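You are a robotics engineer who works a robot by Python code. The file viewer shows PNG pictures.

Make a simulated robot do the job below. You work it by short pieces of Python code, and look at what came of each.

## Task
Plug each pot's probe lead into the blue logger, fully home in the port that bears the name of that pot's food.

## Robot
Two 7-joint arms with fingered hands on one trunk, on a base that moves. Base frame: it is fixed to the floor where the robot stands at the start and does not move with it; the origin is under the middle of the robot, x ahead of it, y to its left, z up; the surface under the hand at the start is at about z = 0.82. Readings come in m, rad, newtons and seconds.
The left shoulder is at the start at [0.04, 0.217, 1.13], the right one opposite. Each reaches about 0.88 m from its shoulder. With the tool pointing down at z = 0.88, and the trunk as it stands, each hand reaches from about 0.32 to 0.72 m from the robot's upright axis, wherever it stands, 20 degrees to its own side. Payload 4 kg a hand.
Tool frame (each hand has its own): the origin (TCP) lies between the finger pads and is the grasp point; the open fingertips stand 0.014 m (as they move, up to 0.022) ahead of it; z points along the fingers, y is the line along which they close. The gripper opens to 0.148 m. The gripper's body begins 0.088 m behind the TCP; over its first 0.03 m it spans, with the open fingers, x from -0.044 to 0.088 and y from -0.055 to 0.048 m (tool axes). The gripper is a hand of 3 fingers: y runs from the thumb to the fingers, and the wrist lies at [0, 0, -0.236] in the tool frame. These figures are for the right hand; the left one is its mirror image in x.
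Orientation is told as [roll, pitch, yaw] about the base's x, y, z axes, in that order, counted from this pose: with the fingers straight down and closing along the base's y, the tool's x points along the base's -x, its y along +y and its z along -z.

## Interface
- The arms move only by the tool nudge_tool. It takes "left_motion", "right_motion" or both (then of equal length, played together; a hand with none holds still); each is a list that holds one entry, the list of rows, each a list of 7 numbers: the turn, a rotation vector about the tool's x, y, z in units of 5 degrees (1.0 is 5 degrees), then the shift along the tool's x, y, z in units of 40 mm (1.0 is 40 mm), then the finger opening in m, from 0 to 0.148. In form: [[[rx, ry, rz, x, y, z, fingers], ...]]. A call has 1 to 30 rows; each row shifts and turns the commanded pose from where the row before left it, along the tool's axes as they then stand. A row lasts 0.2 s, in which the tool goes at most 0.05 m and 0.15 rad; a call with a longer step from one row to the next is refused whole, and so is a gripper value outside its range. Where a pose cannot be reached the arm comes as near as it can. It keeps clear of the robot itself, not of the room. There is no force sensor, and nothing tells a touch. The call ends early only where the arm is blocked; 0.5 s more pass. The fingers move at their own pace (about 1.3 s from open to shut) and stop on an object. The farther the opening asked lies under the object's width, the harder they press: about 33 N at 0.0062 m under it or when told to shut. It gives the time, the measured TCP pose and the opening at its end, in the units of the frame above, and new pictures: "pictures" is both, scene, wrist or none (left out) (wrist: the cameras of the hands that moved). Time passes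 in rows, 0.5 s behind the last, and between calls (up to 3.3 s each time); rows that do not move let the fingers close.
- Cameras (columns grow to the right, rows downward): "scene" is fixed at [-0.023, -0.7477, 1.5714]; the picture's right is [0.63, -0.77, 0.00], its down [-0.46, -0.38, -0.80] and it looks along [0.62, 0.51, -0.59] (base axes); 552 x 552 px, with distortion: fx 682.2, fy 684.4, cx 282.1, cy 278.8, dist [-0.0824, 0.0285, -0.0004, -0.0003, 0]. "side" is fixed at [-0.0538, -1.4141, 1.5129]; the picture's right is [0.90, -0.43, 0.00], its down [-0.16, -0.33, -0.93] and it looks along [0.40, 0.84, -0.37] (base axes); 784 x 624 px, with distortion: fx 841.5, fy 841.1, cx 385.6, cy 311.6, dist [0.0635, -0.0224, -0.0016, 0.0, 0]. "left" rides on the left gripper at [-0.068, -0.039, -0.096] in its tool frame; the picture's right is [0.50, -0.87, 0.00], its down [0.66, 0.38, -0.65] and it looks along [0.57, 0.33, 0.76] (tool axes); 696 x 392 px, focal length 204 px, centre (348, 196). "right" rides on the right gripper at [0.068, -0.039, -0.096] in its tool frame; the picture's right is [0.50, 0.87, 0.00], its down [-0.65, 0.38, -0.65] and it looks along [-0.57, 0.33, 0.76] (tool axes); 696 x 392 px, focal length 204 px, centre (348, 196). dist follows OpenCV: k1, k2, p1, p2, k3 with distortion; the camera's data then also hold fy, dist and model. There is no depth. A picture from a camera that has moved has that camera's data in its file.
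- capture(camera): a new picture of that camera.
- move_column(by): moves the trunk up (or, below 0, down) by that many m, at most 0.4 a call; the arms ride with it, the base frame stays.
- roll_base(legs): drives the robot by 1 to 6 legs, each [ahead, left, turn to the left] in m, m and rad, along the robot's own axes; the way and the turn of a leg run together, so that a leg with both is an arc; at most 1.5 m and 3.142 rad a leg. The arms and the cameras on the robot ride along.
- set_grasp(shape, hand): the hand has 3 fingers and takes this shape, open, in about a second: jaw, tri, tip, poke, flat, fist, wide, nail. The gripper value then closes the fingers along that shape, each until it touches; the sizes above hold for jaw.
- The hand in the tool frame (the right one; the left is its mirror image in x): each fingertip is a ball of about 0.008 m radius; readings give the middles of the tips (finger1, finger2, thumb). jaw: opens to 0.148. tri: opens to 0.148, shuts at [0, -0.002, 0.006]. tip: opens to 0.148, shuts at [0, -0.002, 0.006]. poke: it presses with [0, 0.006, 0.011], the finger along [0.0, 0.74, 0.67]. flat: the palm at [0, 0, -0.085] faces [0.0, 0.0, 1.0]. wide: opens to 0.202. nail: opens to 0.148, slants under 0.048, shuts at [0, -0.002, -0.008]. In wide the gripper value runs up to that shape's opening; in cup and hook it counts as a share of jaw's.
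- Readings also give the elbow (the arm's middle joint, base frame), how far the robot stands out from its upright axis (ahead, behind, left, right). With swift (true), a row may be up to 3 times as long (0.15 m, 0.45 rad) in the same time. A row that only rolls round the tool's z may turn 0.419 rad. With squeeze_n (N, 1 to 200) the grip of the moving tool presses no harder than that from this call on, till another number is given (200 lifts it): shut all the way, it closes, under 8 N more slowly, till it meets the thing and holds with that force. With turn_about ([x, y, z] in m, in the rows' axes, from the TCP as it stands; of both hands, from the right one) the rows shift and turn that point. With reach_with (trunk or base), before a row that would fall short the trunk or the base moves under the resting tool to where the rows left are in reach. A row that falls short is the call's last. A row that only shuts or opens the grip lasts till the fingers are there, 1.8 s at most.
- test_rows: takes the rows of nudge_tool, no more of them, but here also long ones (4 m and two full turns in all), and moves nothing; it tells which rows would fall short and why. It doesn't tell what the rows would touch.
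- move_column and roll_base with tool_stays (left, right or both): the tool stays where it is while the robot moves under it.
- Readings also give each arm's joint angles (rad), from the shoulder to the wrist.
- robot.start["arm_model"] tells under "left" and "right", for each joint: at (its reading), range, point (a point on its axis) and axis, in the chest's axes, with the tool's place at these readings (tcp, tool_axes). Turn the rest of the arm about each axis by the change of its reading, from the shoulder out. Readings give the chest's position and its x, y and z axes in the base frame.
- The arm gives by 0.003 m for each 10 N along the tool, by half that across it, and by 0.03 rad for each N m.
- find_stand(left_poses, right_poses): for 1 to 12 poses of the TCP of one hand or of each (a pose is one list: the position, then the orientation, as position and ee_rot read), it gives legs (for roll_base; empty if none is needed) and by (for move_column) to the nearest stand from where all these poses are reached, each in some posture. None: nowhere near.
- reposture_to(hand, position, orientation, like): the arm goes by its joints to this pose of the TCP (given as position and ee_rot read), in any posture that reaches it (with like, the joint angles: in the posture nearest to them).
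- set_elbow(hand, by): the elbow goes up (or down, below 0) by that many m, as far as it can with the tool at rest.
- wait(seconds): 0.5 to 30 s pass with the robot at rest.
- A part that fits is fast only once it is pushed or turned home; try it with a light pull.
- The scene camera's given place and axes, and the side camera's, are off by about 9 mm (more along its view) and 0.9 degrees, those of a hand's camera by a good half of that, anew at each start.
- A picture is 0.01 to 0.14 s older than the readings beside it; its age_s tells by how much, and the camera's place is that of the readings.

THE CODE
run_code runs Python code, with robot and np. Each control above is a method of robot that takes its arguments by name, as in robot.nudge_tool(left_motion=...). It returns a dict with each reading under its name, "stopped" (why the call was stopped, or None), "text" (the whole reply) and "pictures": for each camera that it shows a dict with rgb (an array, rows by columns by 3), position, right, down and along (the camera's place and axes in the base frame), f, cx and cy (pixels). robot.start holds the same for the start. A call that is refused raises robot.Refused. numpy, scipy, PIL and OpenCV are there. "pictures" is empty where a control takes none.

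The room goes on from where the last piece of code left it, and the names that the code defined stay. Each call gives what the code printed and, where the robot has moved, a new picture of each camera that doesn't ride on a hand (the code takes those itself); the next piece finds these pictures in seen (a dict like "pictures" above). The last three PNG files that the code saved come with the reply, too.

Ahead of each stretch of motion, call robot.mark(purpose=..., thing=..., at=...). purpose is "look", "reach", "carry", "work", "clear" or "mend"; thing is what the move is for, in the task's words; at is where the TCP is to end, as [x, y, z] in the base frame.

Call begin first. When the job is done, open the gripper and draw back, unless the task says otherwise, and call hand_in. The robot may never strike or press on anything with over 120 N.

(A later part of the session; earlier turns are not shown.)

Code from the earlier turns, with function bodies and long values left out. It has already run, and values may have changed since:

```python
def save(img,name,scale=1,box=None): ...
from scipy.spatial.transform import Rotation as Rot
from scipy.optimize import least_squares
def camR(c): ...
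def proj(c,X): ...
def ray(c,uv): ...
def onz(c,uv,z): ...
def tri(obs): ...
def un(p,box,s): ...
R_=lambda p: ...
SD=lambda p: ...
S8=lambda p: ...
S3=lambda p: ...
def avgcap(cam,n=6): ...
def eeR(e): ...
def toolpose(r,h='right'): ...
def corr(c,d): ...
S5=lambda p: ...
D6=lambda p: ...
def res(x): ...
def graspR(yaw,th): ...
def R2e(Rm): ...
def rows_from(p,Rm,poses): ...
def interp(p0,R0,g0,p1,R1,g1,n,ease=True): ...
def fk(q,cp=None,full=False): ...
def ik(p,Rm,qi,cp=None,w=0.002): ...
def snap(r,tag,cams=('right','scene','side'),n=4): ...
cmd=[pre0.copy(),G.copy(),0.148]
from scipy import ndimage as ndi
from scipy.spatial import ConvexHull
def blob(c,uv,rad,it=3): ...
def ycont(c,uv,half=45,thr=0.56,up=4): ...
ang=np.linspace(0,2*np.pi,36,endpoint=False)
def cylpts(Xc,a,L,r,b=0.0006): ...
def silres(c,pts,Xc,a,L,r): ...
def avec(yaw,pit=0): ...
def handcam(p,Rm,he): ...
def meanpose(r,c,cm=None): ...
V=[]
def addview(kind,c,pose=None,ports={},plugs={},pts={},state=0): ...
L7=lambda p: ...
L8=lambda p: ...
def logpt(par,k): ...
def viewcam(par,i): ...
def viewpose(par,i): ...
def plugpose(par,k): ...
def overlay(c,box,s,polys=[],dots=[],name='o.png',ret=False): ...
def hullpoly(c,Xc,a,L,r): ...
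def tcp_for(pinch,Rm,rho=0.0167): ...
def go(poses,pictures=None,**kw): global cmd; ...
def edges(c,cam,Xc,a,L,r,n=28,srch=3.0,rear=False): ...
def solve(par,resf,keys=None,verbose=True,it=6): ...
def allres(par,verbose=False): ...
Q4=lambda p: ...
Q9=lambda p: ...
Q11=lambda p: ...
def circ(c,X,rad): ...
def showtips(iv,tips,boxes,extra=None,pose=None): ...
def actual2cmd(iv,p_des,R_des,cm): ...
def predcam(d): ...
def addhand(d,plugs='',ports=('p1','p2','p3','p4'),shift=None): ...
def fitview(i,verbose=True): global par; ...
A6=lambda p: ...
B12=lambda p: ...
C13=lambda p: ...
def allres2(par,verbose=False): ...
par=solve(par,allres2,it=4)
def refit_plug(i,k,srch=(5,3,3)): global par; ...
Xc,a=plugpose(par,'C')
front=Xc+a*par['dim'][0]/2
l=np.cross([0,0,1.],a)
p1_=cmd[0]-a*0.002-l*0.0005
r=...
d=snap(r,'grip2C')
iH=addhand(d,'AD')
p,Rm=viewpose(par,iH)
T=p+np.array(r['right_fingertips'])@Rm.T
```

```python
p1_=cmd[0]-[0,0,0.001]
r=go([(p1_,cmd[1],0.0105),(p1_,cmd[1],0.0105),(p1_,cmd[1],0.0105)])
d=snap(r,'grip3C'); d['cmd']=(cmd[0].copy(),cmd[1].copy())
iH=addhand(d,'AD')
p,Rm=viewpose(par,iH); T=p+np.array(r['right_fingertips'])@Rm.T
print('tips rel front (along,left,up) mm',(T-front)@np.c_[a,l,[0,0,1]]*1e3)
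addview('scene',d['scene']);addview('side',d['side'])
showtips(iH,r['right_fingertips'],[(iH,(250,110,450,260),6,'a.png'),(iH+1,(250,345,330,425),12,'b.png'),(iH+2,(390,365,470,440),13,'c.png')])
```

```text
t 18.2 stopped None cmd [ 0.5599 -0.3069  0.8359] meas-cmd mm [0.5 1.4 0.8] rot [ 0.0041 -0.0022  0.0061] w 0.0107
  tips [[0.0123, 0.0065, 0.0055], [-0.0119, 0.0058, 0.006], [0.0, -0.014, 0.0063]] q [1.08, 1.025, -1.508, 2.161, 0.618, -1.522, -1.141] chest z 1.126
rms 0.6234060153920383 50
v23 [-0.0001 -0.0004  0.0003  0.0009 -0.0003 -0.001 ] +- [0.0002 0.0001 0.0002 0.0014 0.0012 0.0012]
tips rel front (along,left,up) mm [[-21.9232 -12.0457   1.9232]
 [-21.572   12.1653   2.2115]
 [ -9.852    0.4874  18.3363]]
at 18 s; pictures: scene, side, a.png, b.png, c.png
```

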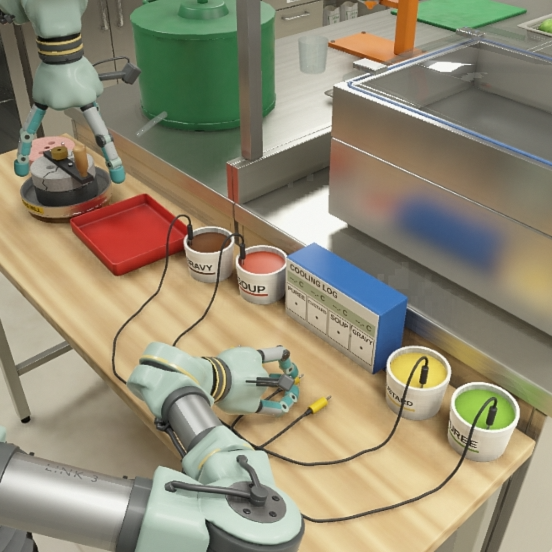

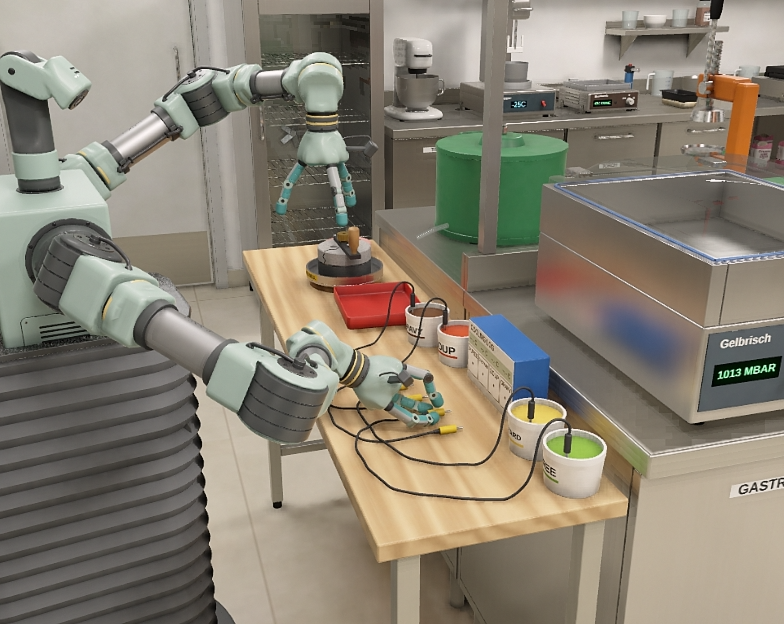

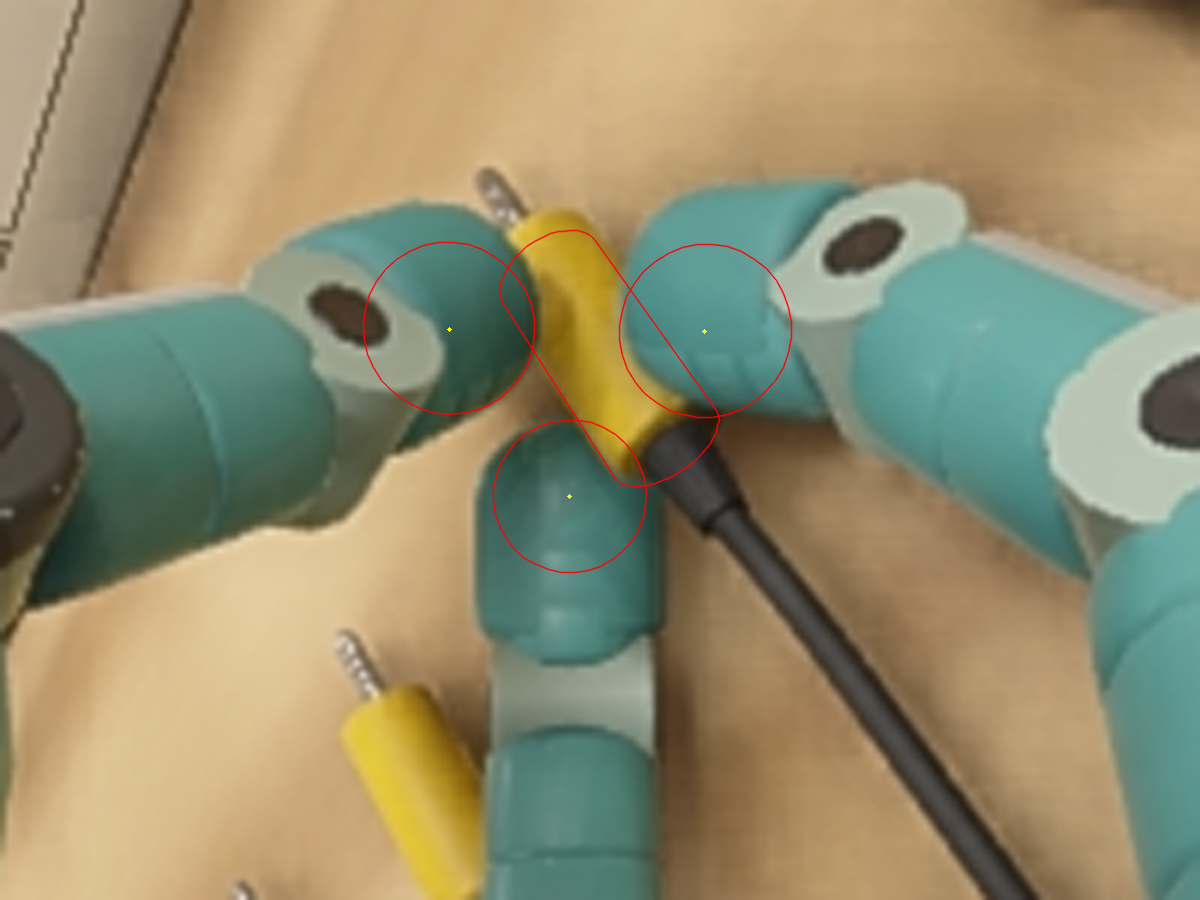

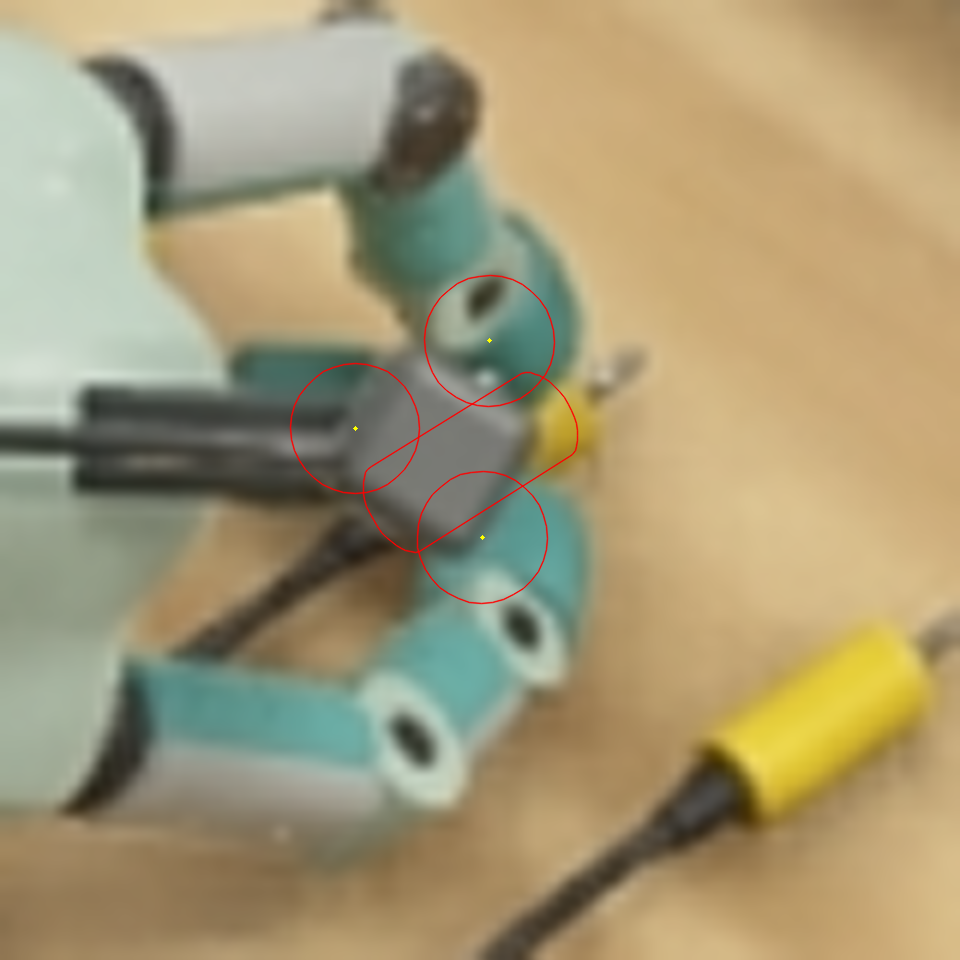

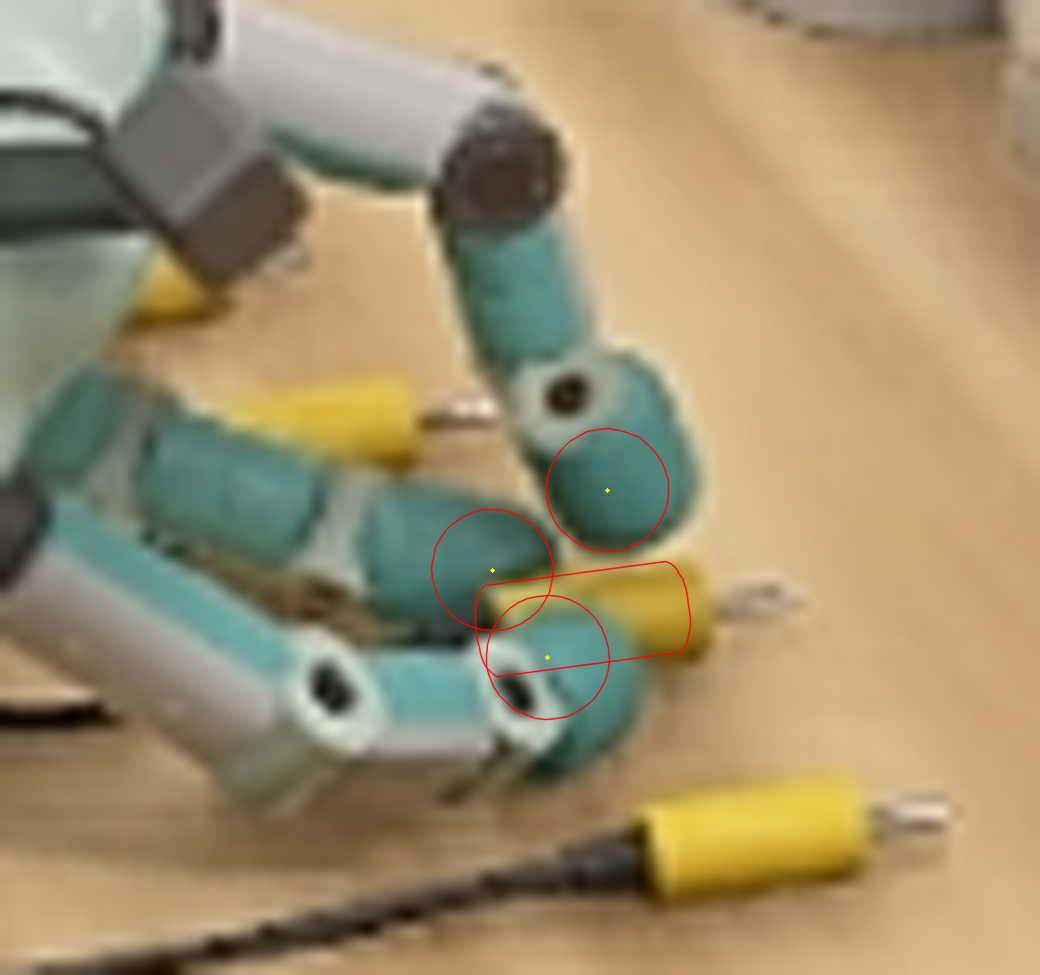

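```python
nL=avec(par['log'][3]); lL=np.cross([0,0,1.],nL); Z=np.array([0,0,1.])
robot.mark(purpose='carry',thing='puree probe lead plug',at=(logpt(par,'p1')-nL*0.045+Z*0.009).tolist())
c0=cmd[0].copy(); g=cmd[2]
r=go([(c0+Z*0.005,cmd[1],g),(c0+Z*0.013+a*0.002,cmd[1],g),(c0+Z*0.022+a*0.008,cmd[1],g),(c0+Z*0.030+a*0.018,cmd[1],g),(c0+Z*0.035+a*0.030,cmd[1],g),(c0+Z*0.036+a*0.038,cmd[1],g)])
d=snap(r,'liftC'); d['cmd']=(cmd[0].copy(),cmd[1].copy())
save(d['right'],'a.png',6,(250,110,450,260)); save(d['right'],'b.png',2); save(d['side'],'c.png',10,(380,340,500,440))
```

```text
t 19.9 stopped None cmd [ 0.5973 -0.3137  0.8719] meas-cmd mm [ 1.2  0.3 -0.7] rot [0.0018 0.0022 0.0051] w 0.0108
  tips [[0.0125, 0.0073, 0.0062], [-0.0118, 0.0072, 0.0064], [0.0, -0.014, 0.0063]] q [1.18, 1.007, -1.47, 2.073, 0.735, -1.464, -1.262] chest z 1.1259
at 20 s; pictures: scene, side, a.png, b.png, c.png
```

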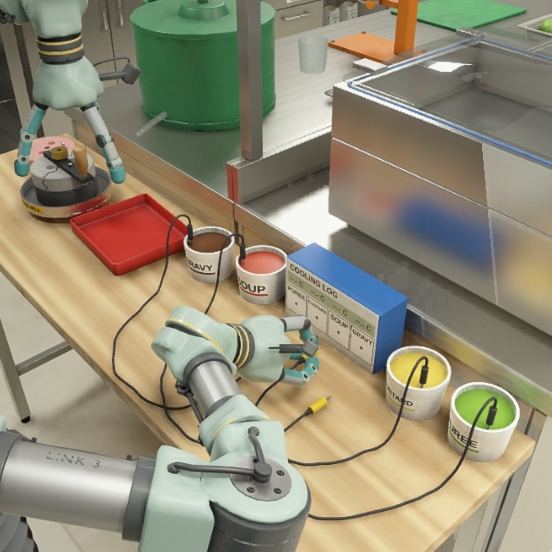

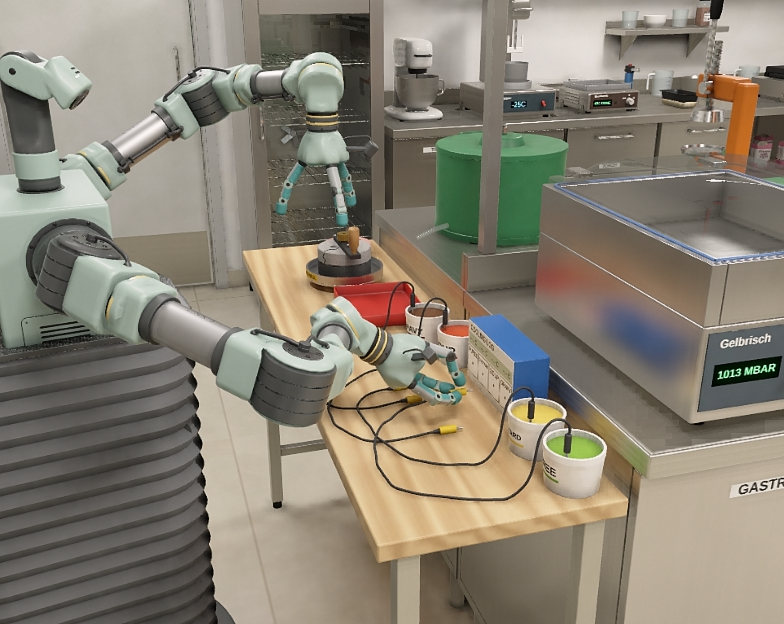

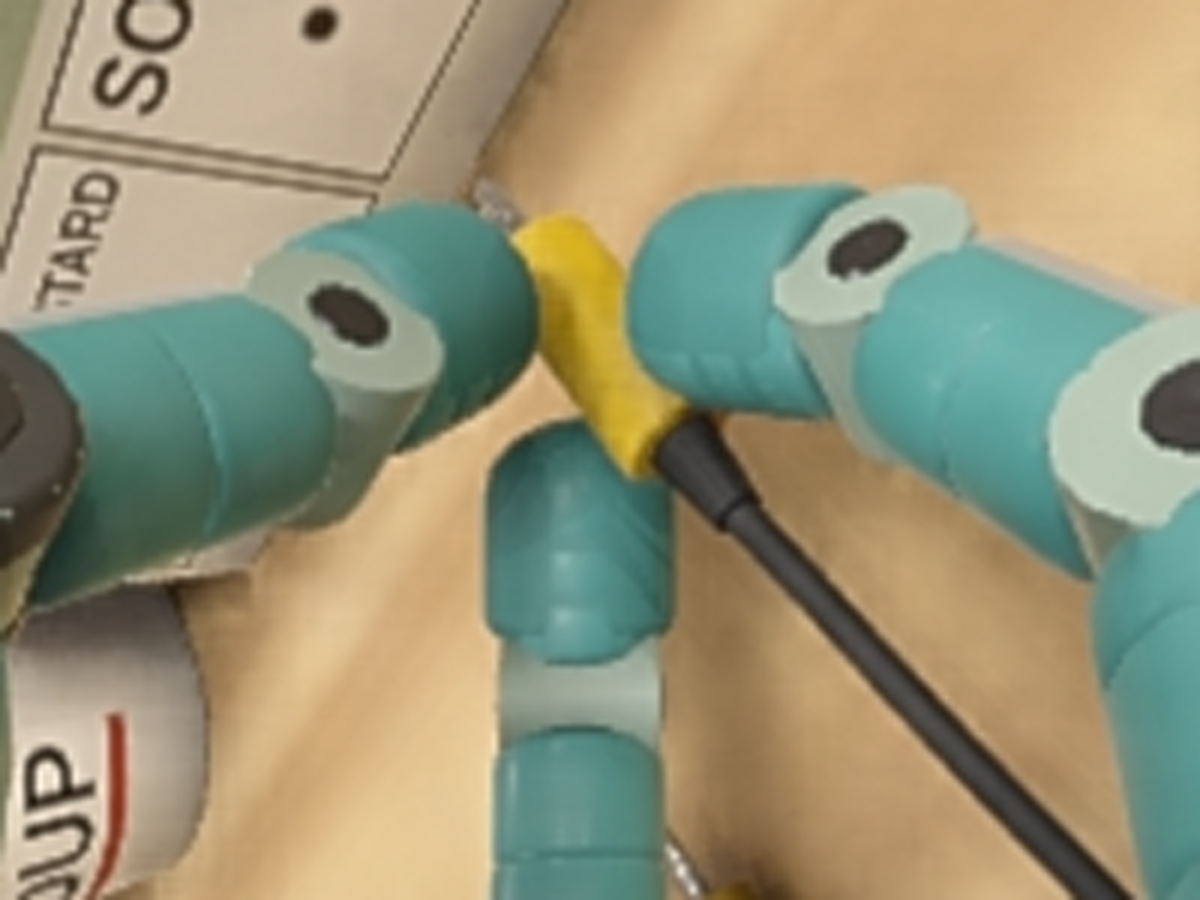

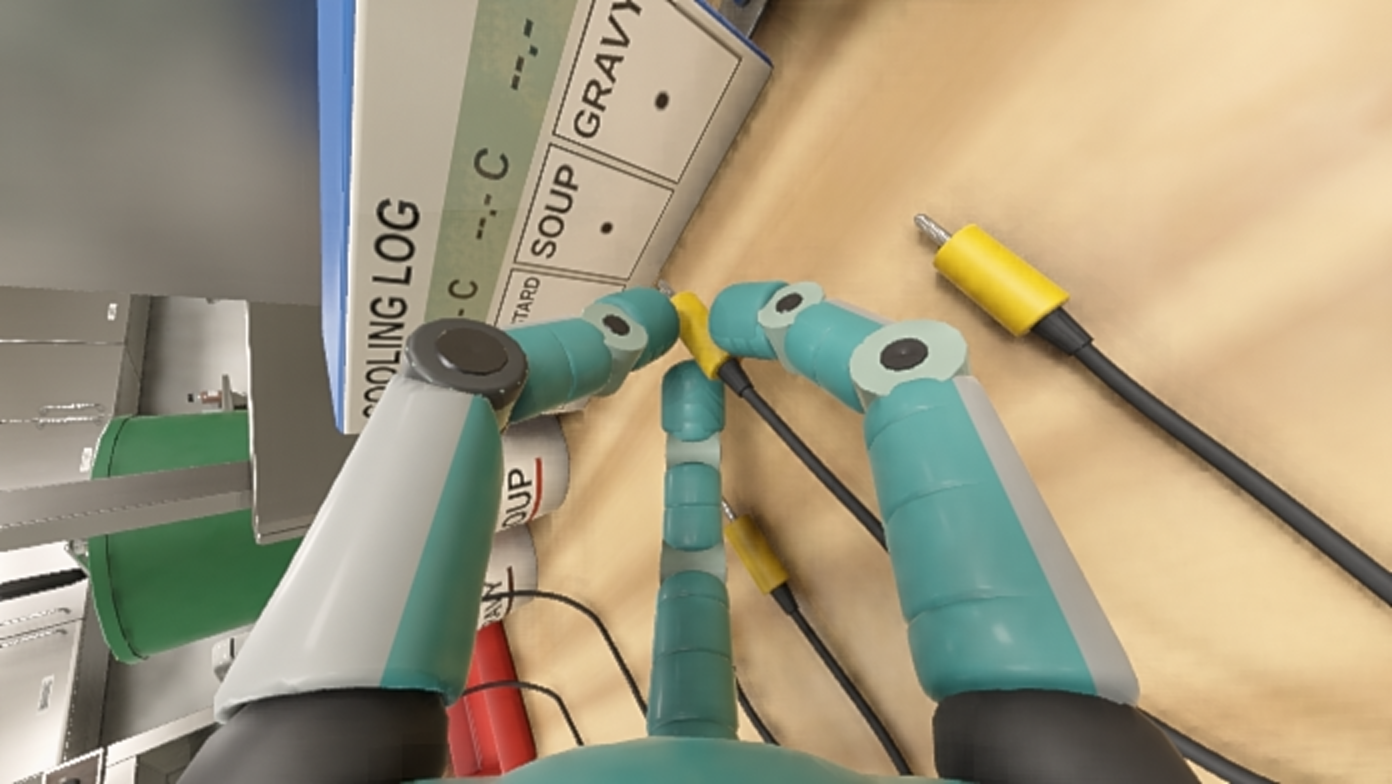

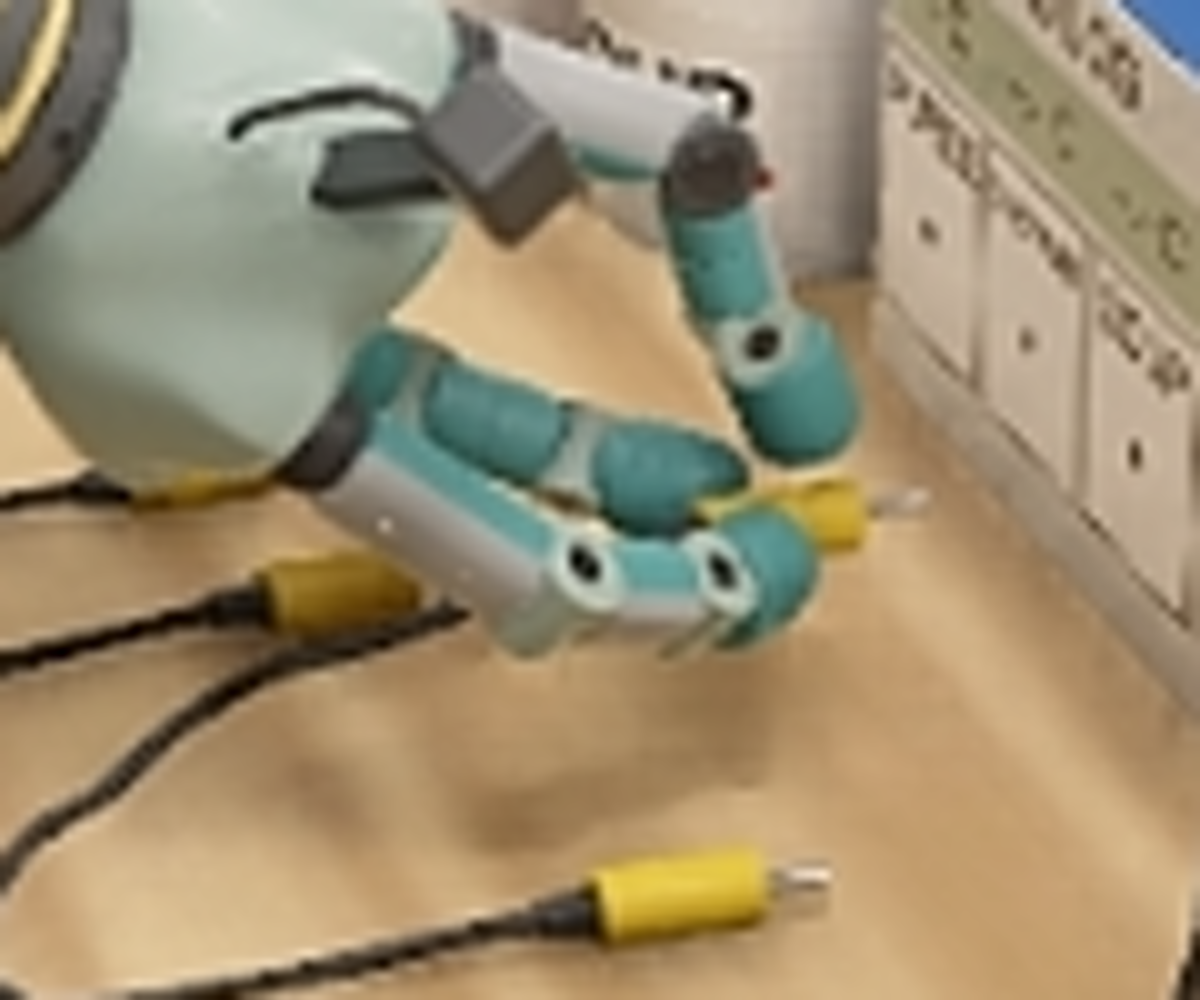

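```python
iG3=iH
iL=addhand(d,'D'); print(V[iL]['pts'])
c=viewcam(par,iL); Xd,ad=plugpose(par,'D'); fd=Xd+ad*par['dim'][0]/2
def ringp(c,X,a,r):
    u=np.cross(a,[0,0,1.]);u/=np.linalg.norm(u);v=np.cross(a,u); return proj(c,X+r*(np.outer(np.cos(ang),u)+np.outer(np.sin(ang),v)))
overlay(V[iL]['c'],(450,95,560,190),12,[(ringp(c,fd+ad*s,ad,r_),(255,0,0)) for s,r_ in((0,.006),(-.0275,.006),(-.0275,.004),(-.0375,.0027),(.012,.00175))],[(proj(c,fd+ad*0.0134),(0,0,255))],'a.png')
save(V[iG3]['c'],'b.png',14,(315,125,395,210)); save(V[iL]['c'],'c.png',14,(315,125,395,210))
```

```text
rms 0.38291457986664845 30
v26 [ 0.0001 -0.0004 -0.0002  0.0003 -0.0006 -0.0011] +- [0.0002 0.0001 0.0002 0.0018 0.002  0.001 ]
{'p3': array([302.8752, 113.5614]), 'p4': array([330.5096,  49.9558])}
at 20 s; pictures: a.png, b.png, c.png
```

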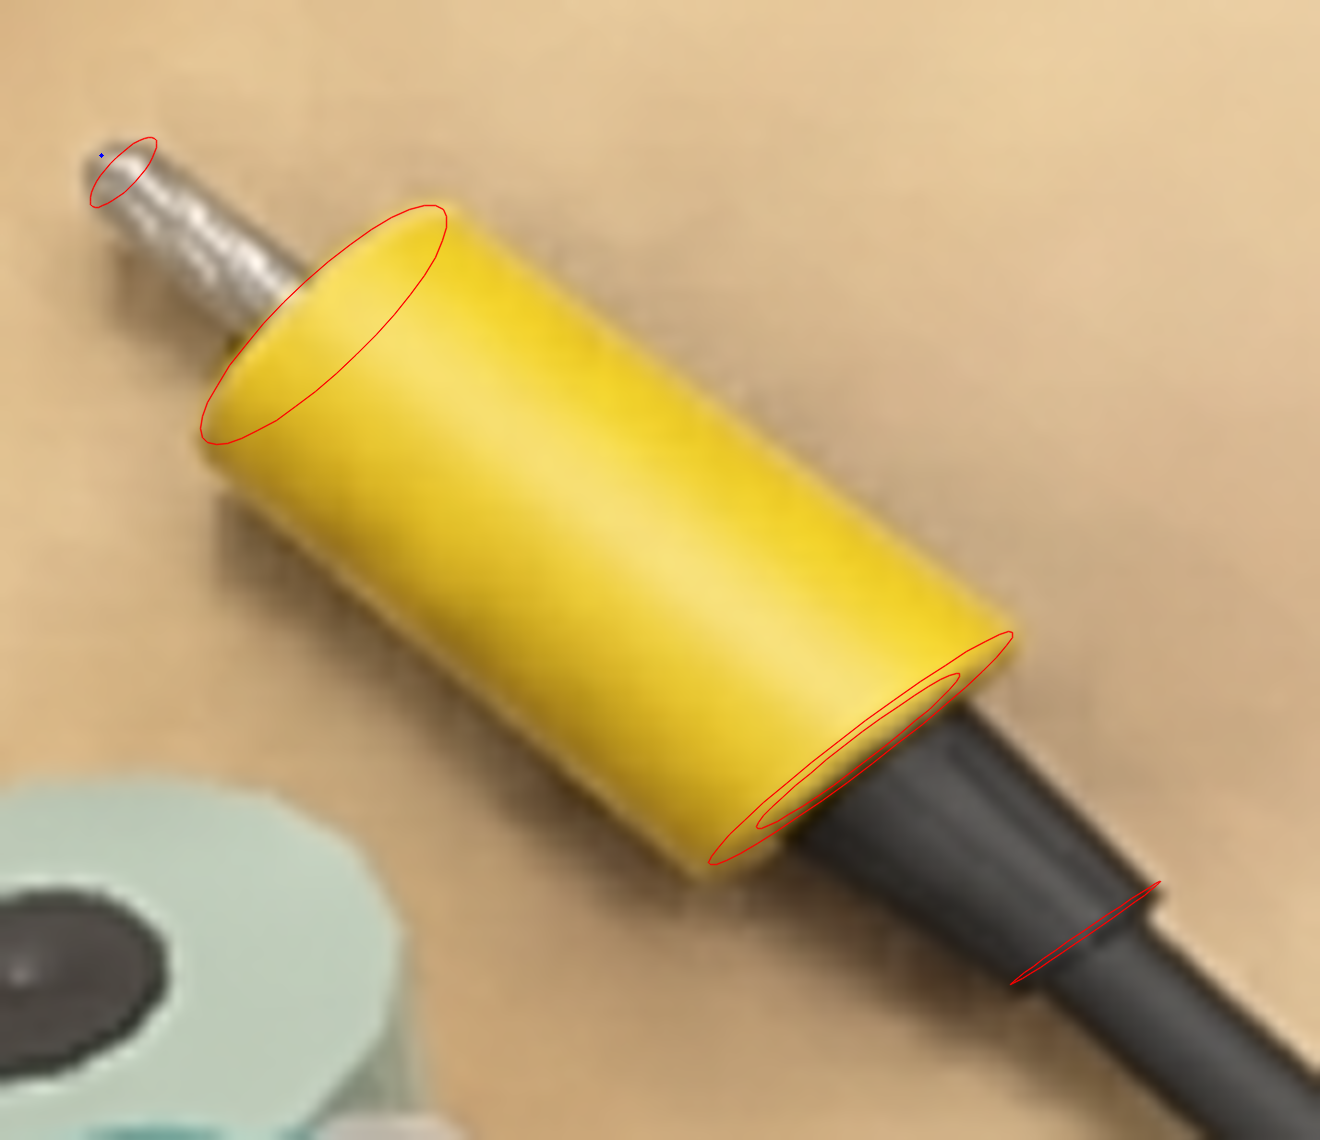

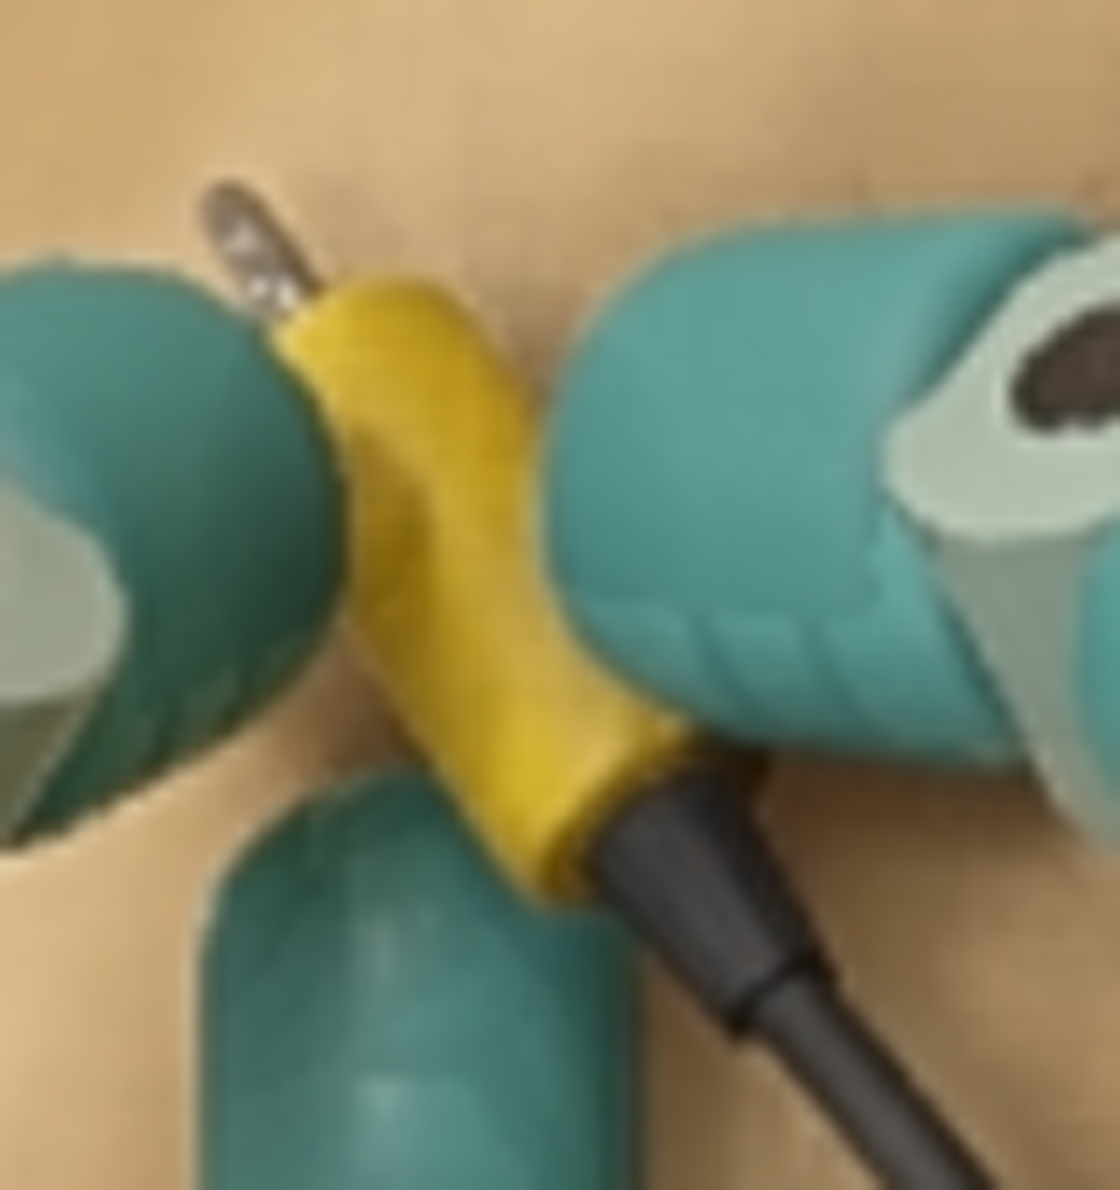

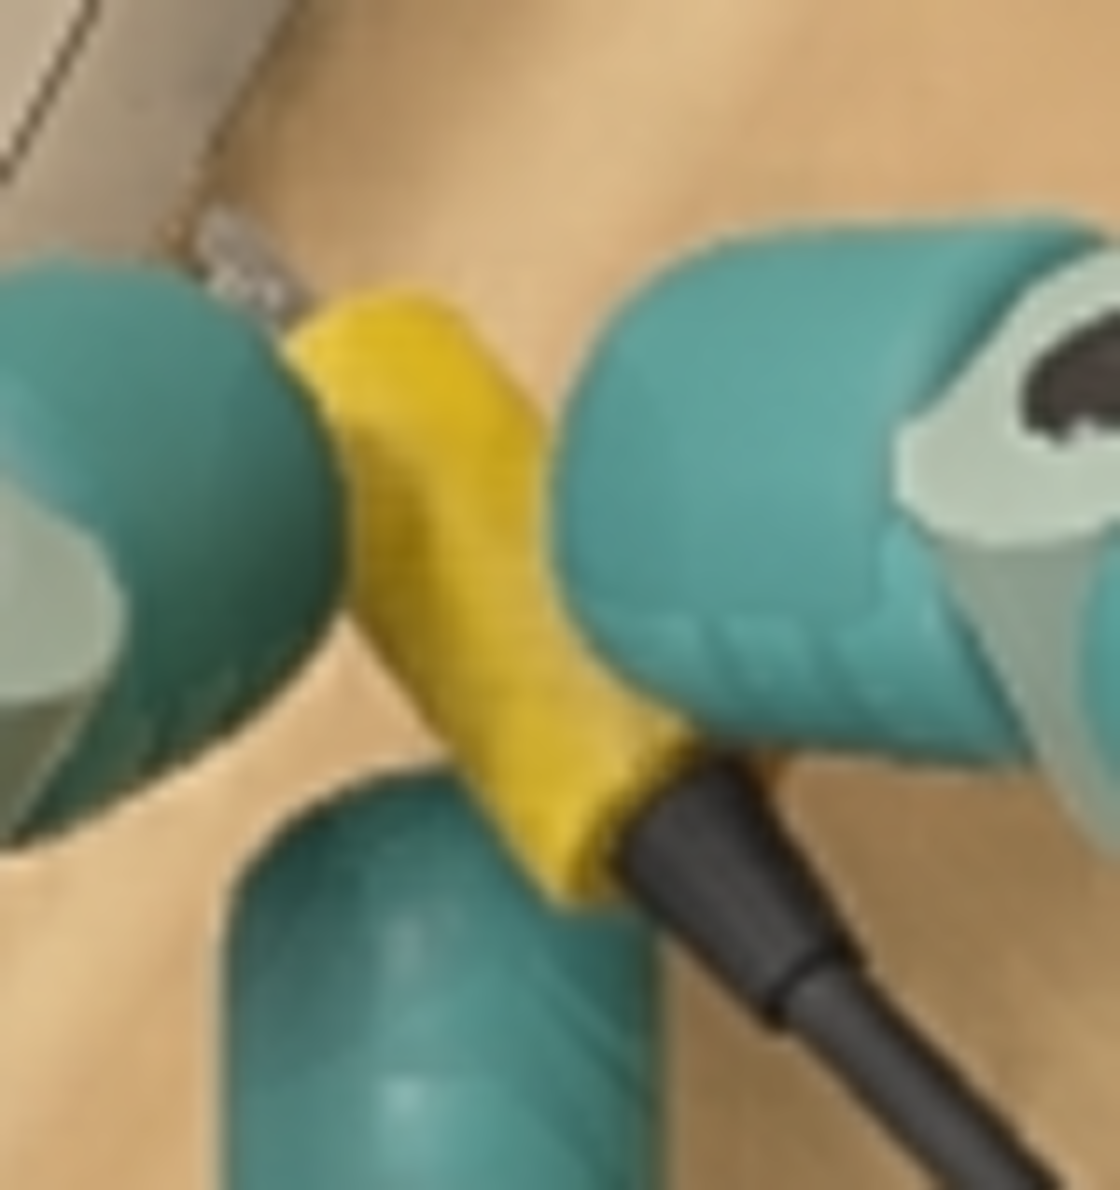

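```python
oldL=par['dim'][0]
for k in 'ABCD':
    par[k]=np.array(par[k]); par[k][:2]-=avec(par[k][2])[:2]*(0.028-oldL)/2
par['dim']=np.array([0.028,0.006,0.0136]); PL,PR,PP=par['dim']
def rings(F,a,spec):
    u=np.cross(a,[0,0,1.]);u/=np.linalg.norm(u);v=np.cross(a,u); ring=np.outer(np.cos(ang),u)+np.outer(np.sin(ang),v)
    return np.vstack([F+a*s+ring*q for s,q in spec])
REL=[(-.028,.0040),(-.0378,.0026)]; PINS=[(0,.00175),(.0118,.00175),(.0138,.0009)]
def hull2(c,F,a,spec):
    u=proj(c,rings(F,a,spec)); return u[ConvexHull(u).vertices]
def hres(c,pts,F,a,spec):
    h=ConvexHull(proj(c,rings(F,a,spec))); return (pts@h.equations[:,:2].T+h.equations[:,2]).max(1)
def reledges(c,cam,F,a,srch=3):
    g=np.asarray(c['rgb'],float)@[.3,.59,.11]; img=np.asarray(c['rgb'],float); out=[]
    ax=proj(cam,F)-proj(cam,F-a*.03); ax/=np.linalg.norm(ax); nn=np.array([-ax[1],ax[0]])
    for s in np.linspace(-.0315,-.0365,5):
        q=np.interp(-s,[.028,.0378],[.004,.0026]); u=proj(cam,rings(F,a,[(s,q)]))
        for sg in(1,-1):
            p=u[np.argmax(u@nn*sg)]; ts=np.arange(-srch,srch+.01,.25); qq=p+np.outer(ts,nn*sg)
            v=ndi.map_coordinates(g,qq.T[::-1],order=1); tl=ndi.map_coordinates(img[...,1]-img[...,0],qq.T[::-1],order=1)
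            lo=v[:len(v)*2//3].min(); hi=v[-4:].mean()
            if hi-lo<25 or tl.max()>8: continue
            m=(hi+lo)/2; j=np.nonzero((v[:-1]<=m)&(v[1:]>m))[0]
            if len(j): j=j[-1]; out.append(p+nn*sg*(ts[j]+.25*(m-v[j])/(v[j+1]-v[j])))
    return np.array(out).reshape(-1,2)
def fit_held(iv,F0,yp0,tipuv=None,relend=None,extra=[],plane=None,flat=False,srch=(4,3,2.5),sides=[],tipsg=.35):
    c=viewcam(par,iv); x=np.r_[F0,yp0]
    for s_ in srch:
        a=avec(*x[3:]); e1=edges(V[iv]['c'],c,x[:3]-a*PL/2,a,PL,PR,n=44,srch=s_); e2=reledges(V[iv]['c'],c,x[:3],a,s_)
        def f(x):
            F=x[:3]; a=avec(*x[3:]); r=[]
            if len(e1): r+=list(silres(c,e1,F-a*PL/2,a,PL,PR)/.5)
            if len(e2): r+=list(hres(c,e2,F,a,REL)/.4)
            if tipuv is not None: r+=list((proj(c,F+a*PP)-tipuv)/tipsg)
            if relend is not None: r+=list((proj(c,F-a*.0378)-relend)/.3)
            for cc,s,uv,sg in extra: r+=list((proj(cc,F+a*s)-uv)/sg)
            if flat: r+=[(F[2]-par['zp'][0])/.0001,x[4]/.003]
            if plane is not None:
                o,n,s1,s2=plane; r+=[(F-a*.024-o)@n/s1,a@n/s2]
            return np.array(r)
        s=least_squares(f,x,loss='soft_l1',x_scale=[1e-3]*3+[.03]*2); x=s.x
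    cov=np.linalg.inv(s.jac.T@s.jac); a=avec(*x[3:])
    print('F',x[:3],'yaw,pitch deg',np.degrees(x[3:]),'sd',np.sqrt(np.diag(cov))*[1e3,1e3,1e3,57,57],'n',len(e1),len(e2),'rms',np.sqrt(np.mean(s.fun**2)))
    return x[:3],a,x[3:],e1,e2
def showheld(iv,F,a,box,s_,nm,dots=[],more=[]):
    c=viewcam(par,iv)
    overlay(V[iv]['c'],box,s_,[(hullpoly(c,F-a*PL/2,a,PL,PR),(255,0,0)),(hull2(c,F,a,REL),(255,0,0)),(hull2(c,F,a,PINS),(255,0,0))]+more,[(u,(0,0,255)) for u in dots if len(u)],nm)
H14=lambda p:np.array(un(p,(315,125),14))
Xc,a=plugpose(par,'C')
F3,a3,yp3,e1,e2=fit_held(iG3,Xc+a*(PL/2+.003),[par['C'][2],0],tipuv=H14((219,195)),relend=H14((783,1007)),flat=True)
showheld(iG3,F3,a3,(315,125,395,210),14,'a.png',[e1,e2])
p3_,R3_=viewpose(par,iG3); Ft=R3_.T@(F3-p3_); at=R3_.T@a3; print('tool',Ft,at)
pL,RL=viewpose(par,iL); nt=R3_.T@np.cross(Z,a3)
F4,a4,yp4,e1,e2=fit_held(iL,pL+RL@Ft,yp3,tipuv=H14((207,224)),relend=H14((815,990)),plane=(pL+RL@(Ft-at*.024),RL@nt,.0002,.01))
showheld(iL,F4,a4,(315,125,395,210),14,'b.png',[e1,e2]); print('tool',RL.T@(F4-pL),RL.T@a4)
F5,a5,yp5,e1,e2=fit_held(iL,pL+RL@Ft,yp3,tipuv=H14((207,224)),relend=H14((815,990)),plane=(pL+RL@(Ft-at*.024),RL@nt,.002,.2))
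addview('side',d['side']); showheld(len(V)-1,F4,a4,(435,370,485,410),24,'c.png')
```

```text
F [ 0.5845 -0.3111  0.8266] yaw,pitch deg [-9.602  -0.0058] sd [0.1763 0.132  0.0987 0.2856 0.1662] n 9 6 rms 0.29347905513792016
tool [ 0.001  -0.0057  0.0265] [ 0.0067 -0.5681  0.8229]
F [ 0.6226 -0.3178  0.8607] yaw,pitch deg [-8.075   1.6437] sd [0.2891 0.2298 0.3655 0.5477 0.7191] n 11 9 rms 1.024770198283164
tool [ 0.0002 -0.0052  0.0274] [-0.0211 -0.5948  0.8036]
F [ 0.6237 -0.3171  0.8593] yaw,pitch deg [-8.7712  2.805 ] sd [0.9918 0.5143 1.0789 1.1979 1.688 ] n 10 9 rms 0.7840920026467981
at 20 s; pictures: a.png, b.png, c.png
```

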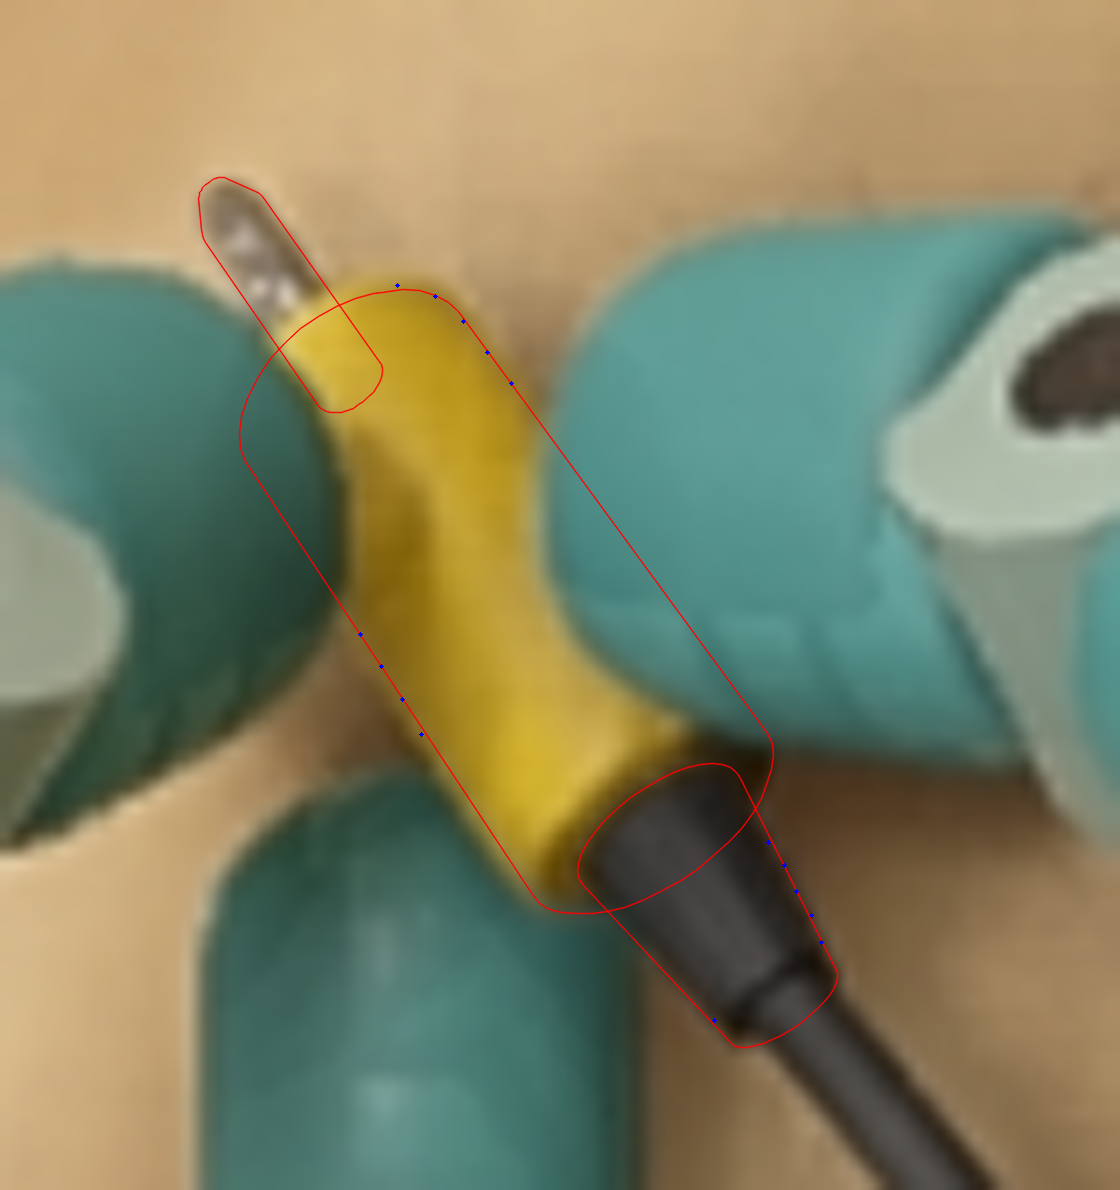

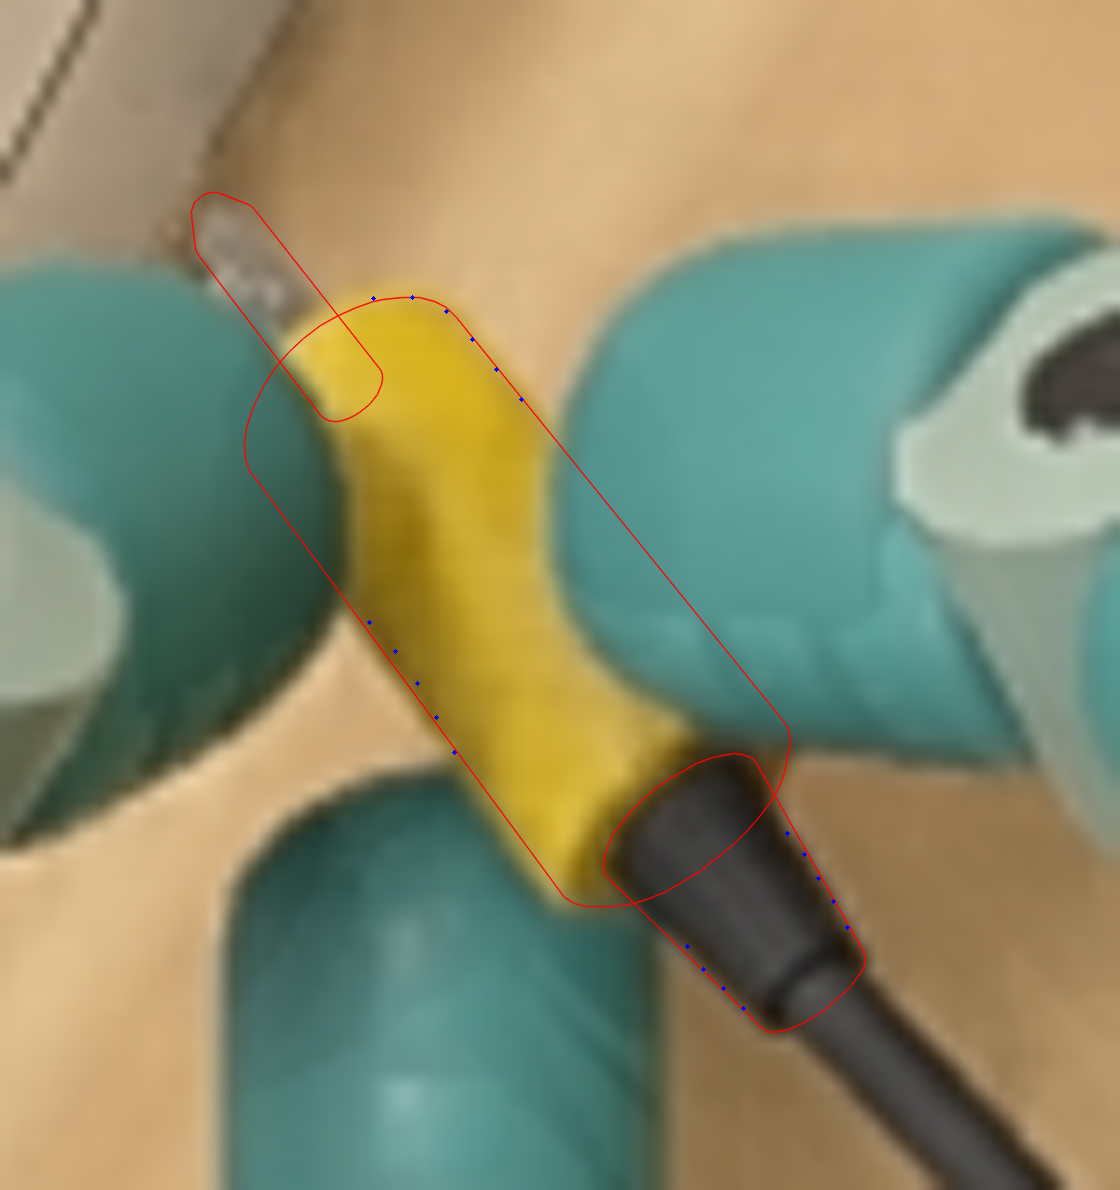

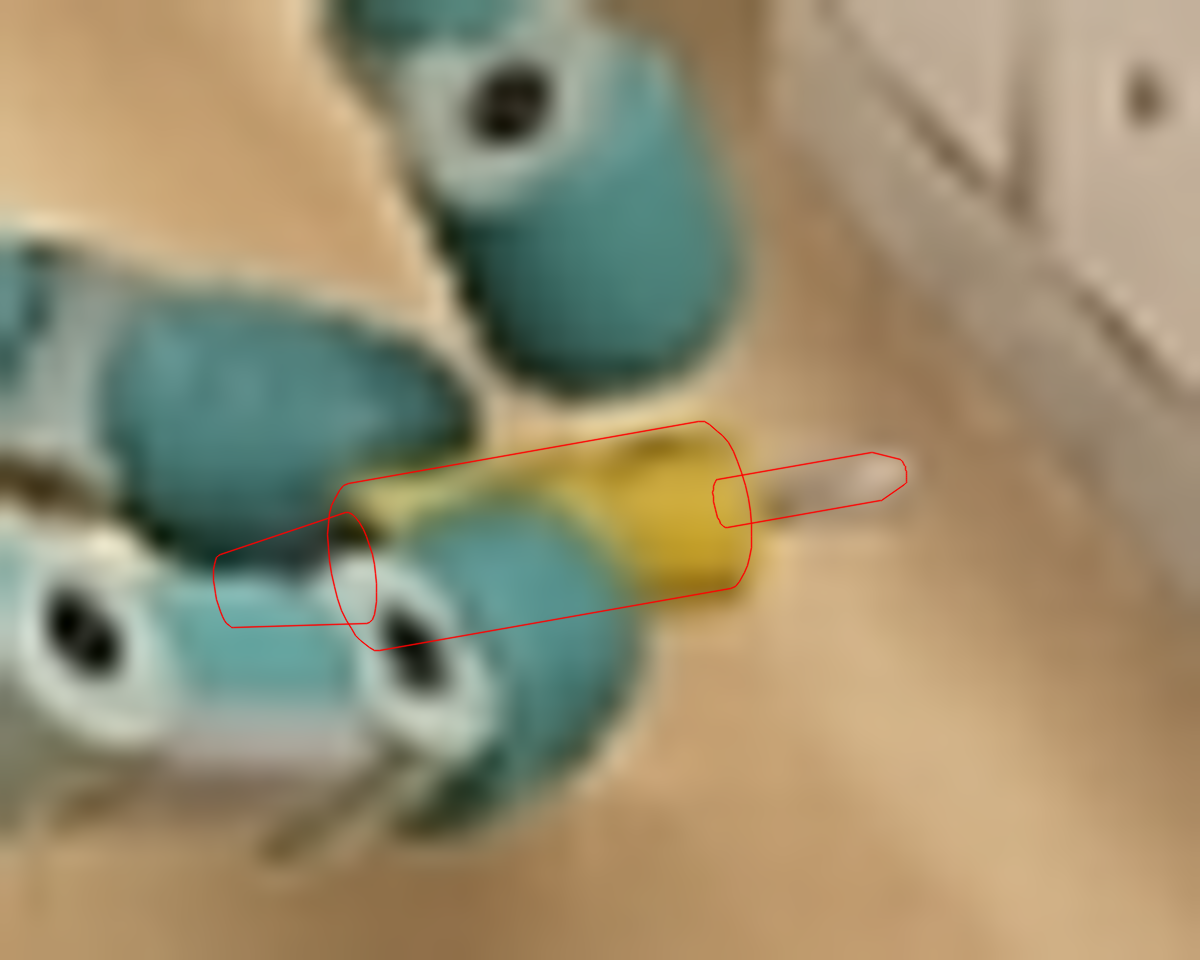

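```python
def align_cmd(iv,F,a,tip_goal,cm,a_goal=None):
    # command that puts the pin tip at tip_goal with the plug along a_goal
    a_goal=nL if a_goal is None else a_goal
    p,Rm=viewpose(par,iv); ax=np.cross(a,a_goal); dR=Rot.from_rotvec(ax/max(np.linalg.norm(ax),1e-9)*np.arcsin(np.linalg.norm(ax))).as_matrix()
    tip=F+a*0.0138; p_new=tip_goal+dR@(p-tip)
    return cm[0]+(p_new-p), dR@cm[1]
def bez(pts,R0,R1,g0,g1,n):
    pts=np.array(pts); rv=Rot.from_matrix(R0.T@R1).as_rotvec(); out=[]
    for i in range(1,n+1):
        t=i/n; t=0.4*t+0.6*(3*t*t-2*t**3); q=pts.copy()
        while len(q)>1: q=q[:-1]*(1-t)+q[1:]*t
        out.append((q[0],R0@Rot.from_rotvec(rv*t).as_matrix(),g0+(g1-g0)*t))
    return out
pc,Rc=align_cmd(iL,F4,a4,logpt(par,'p1')-nL*0.007,cmd); print(pc)
r=go(bez([cmd[0],cmd[0]+nL*0.03+lL*0.01,pc-nL*0.008-lL*0.02,pc],cmd[1],Rc,g,g,10))
d=snap(r,'preinsC'); d['cmd']=(cmd[0].copy(),cmd[1].copy())
save(d['right'],'a.png',14,(305,115,395,210)); save(d['right'],'b.png',2); save(d['side'],'c.png',14,(420,330,510,400))
```

```text
[ 0.6493 -0.2163  0.8711]
t 22.5 stopped None cmd [ 0.6493 -0.2163  0.8711] meas-cmd mm [-0.1 -0.5  1.4] rot [-0.002  -0.0039 -0.0015] w 0.0107
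  tips [[0.0115, 0.0068, 0.0054], [-0.0118, 0.0072, 0.0064], [0.0, -0.014, 0.0063]] q [1.232, 0.688, -1.471, 1.874, 0.85, -1.663, -1.166] chest z 1.1282
at 23 s; pictures: scene, side, a.png, b.png, c.png
```

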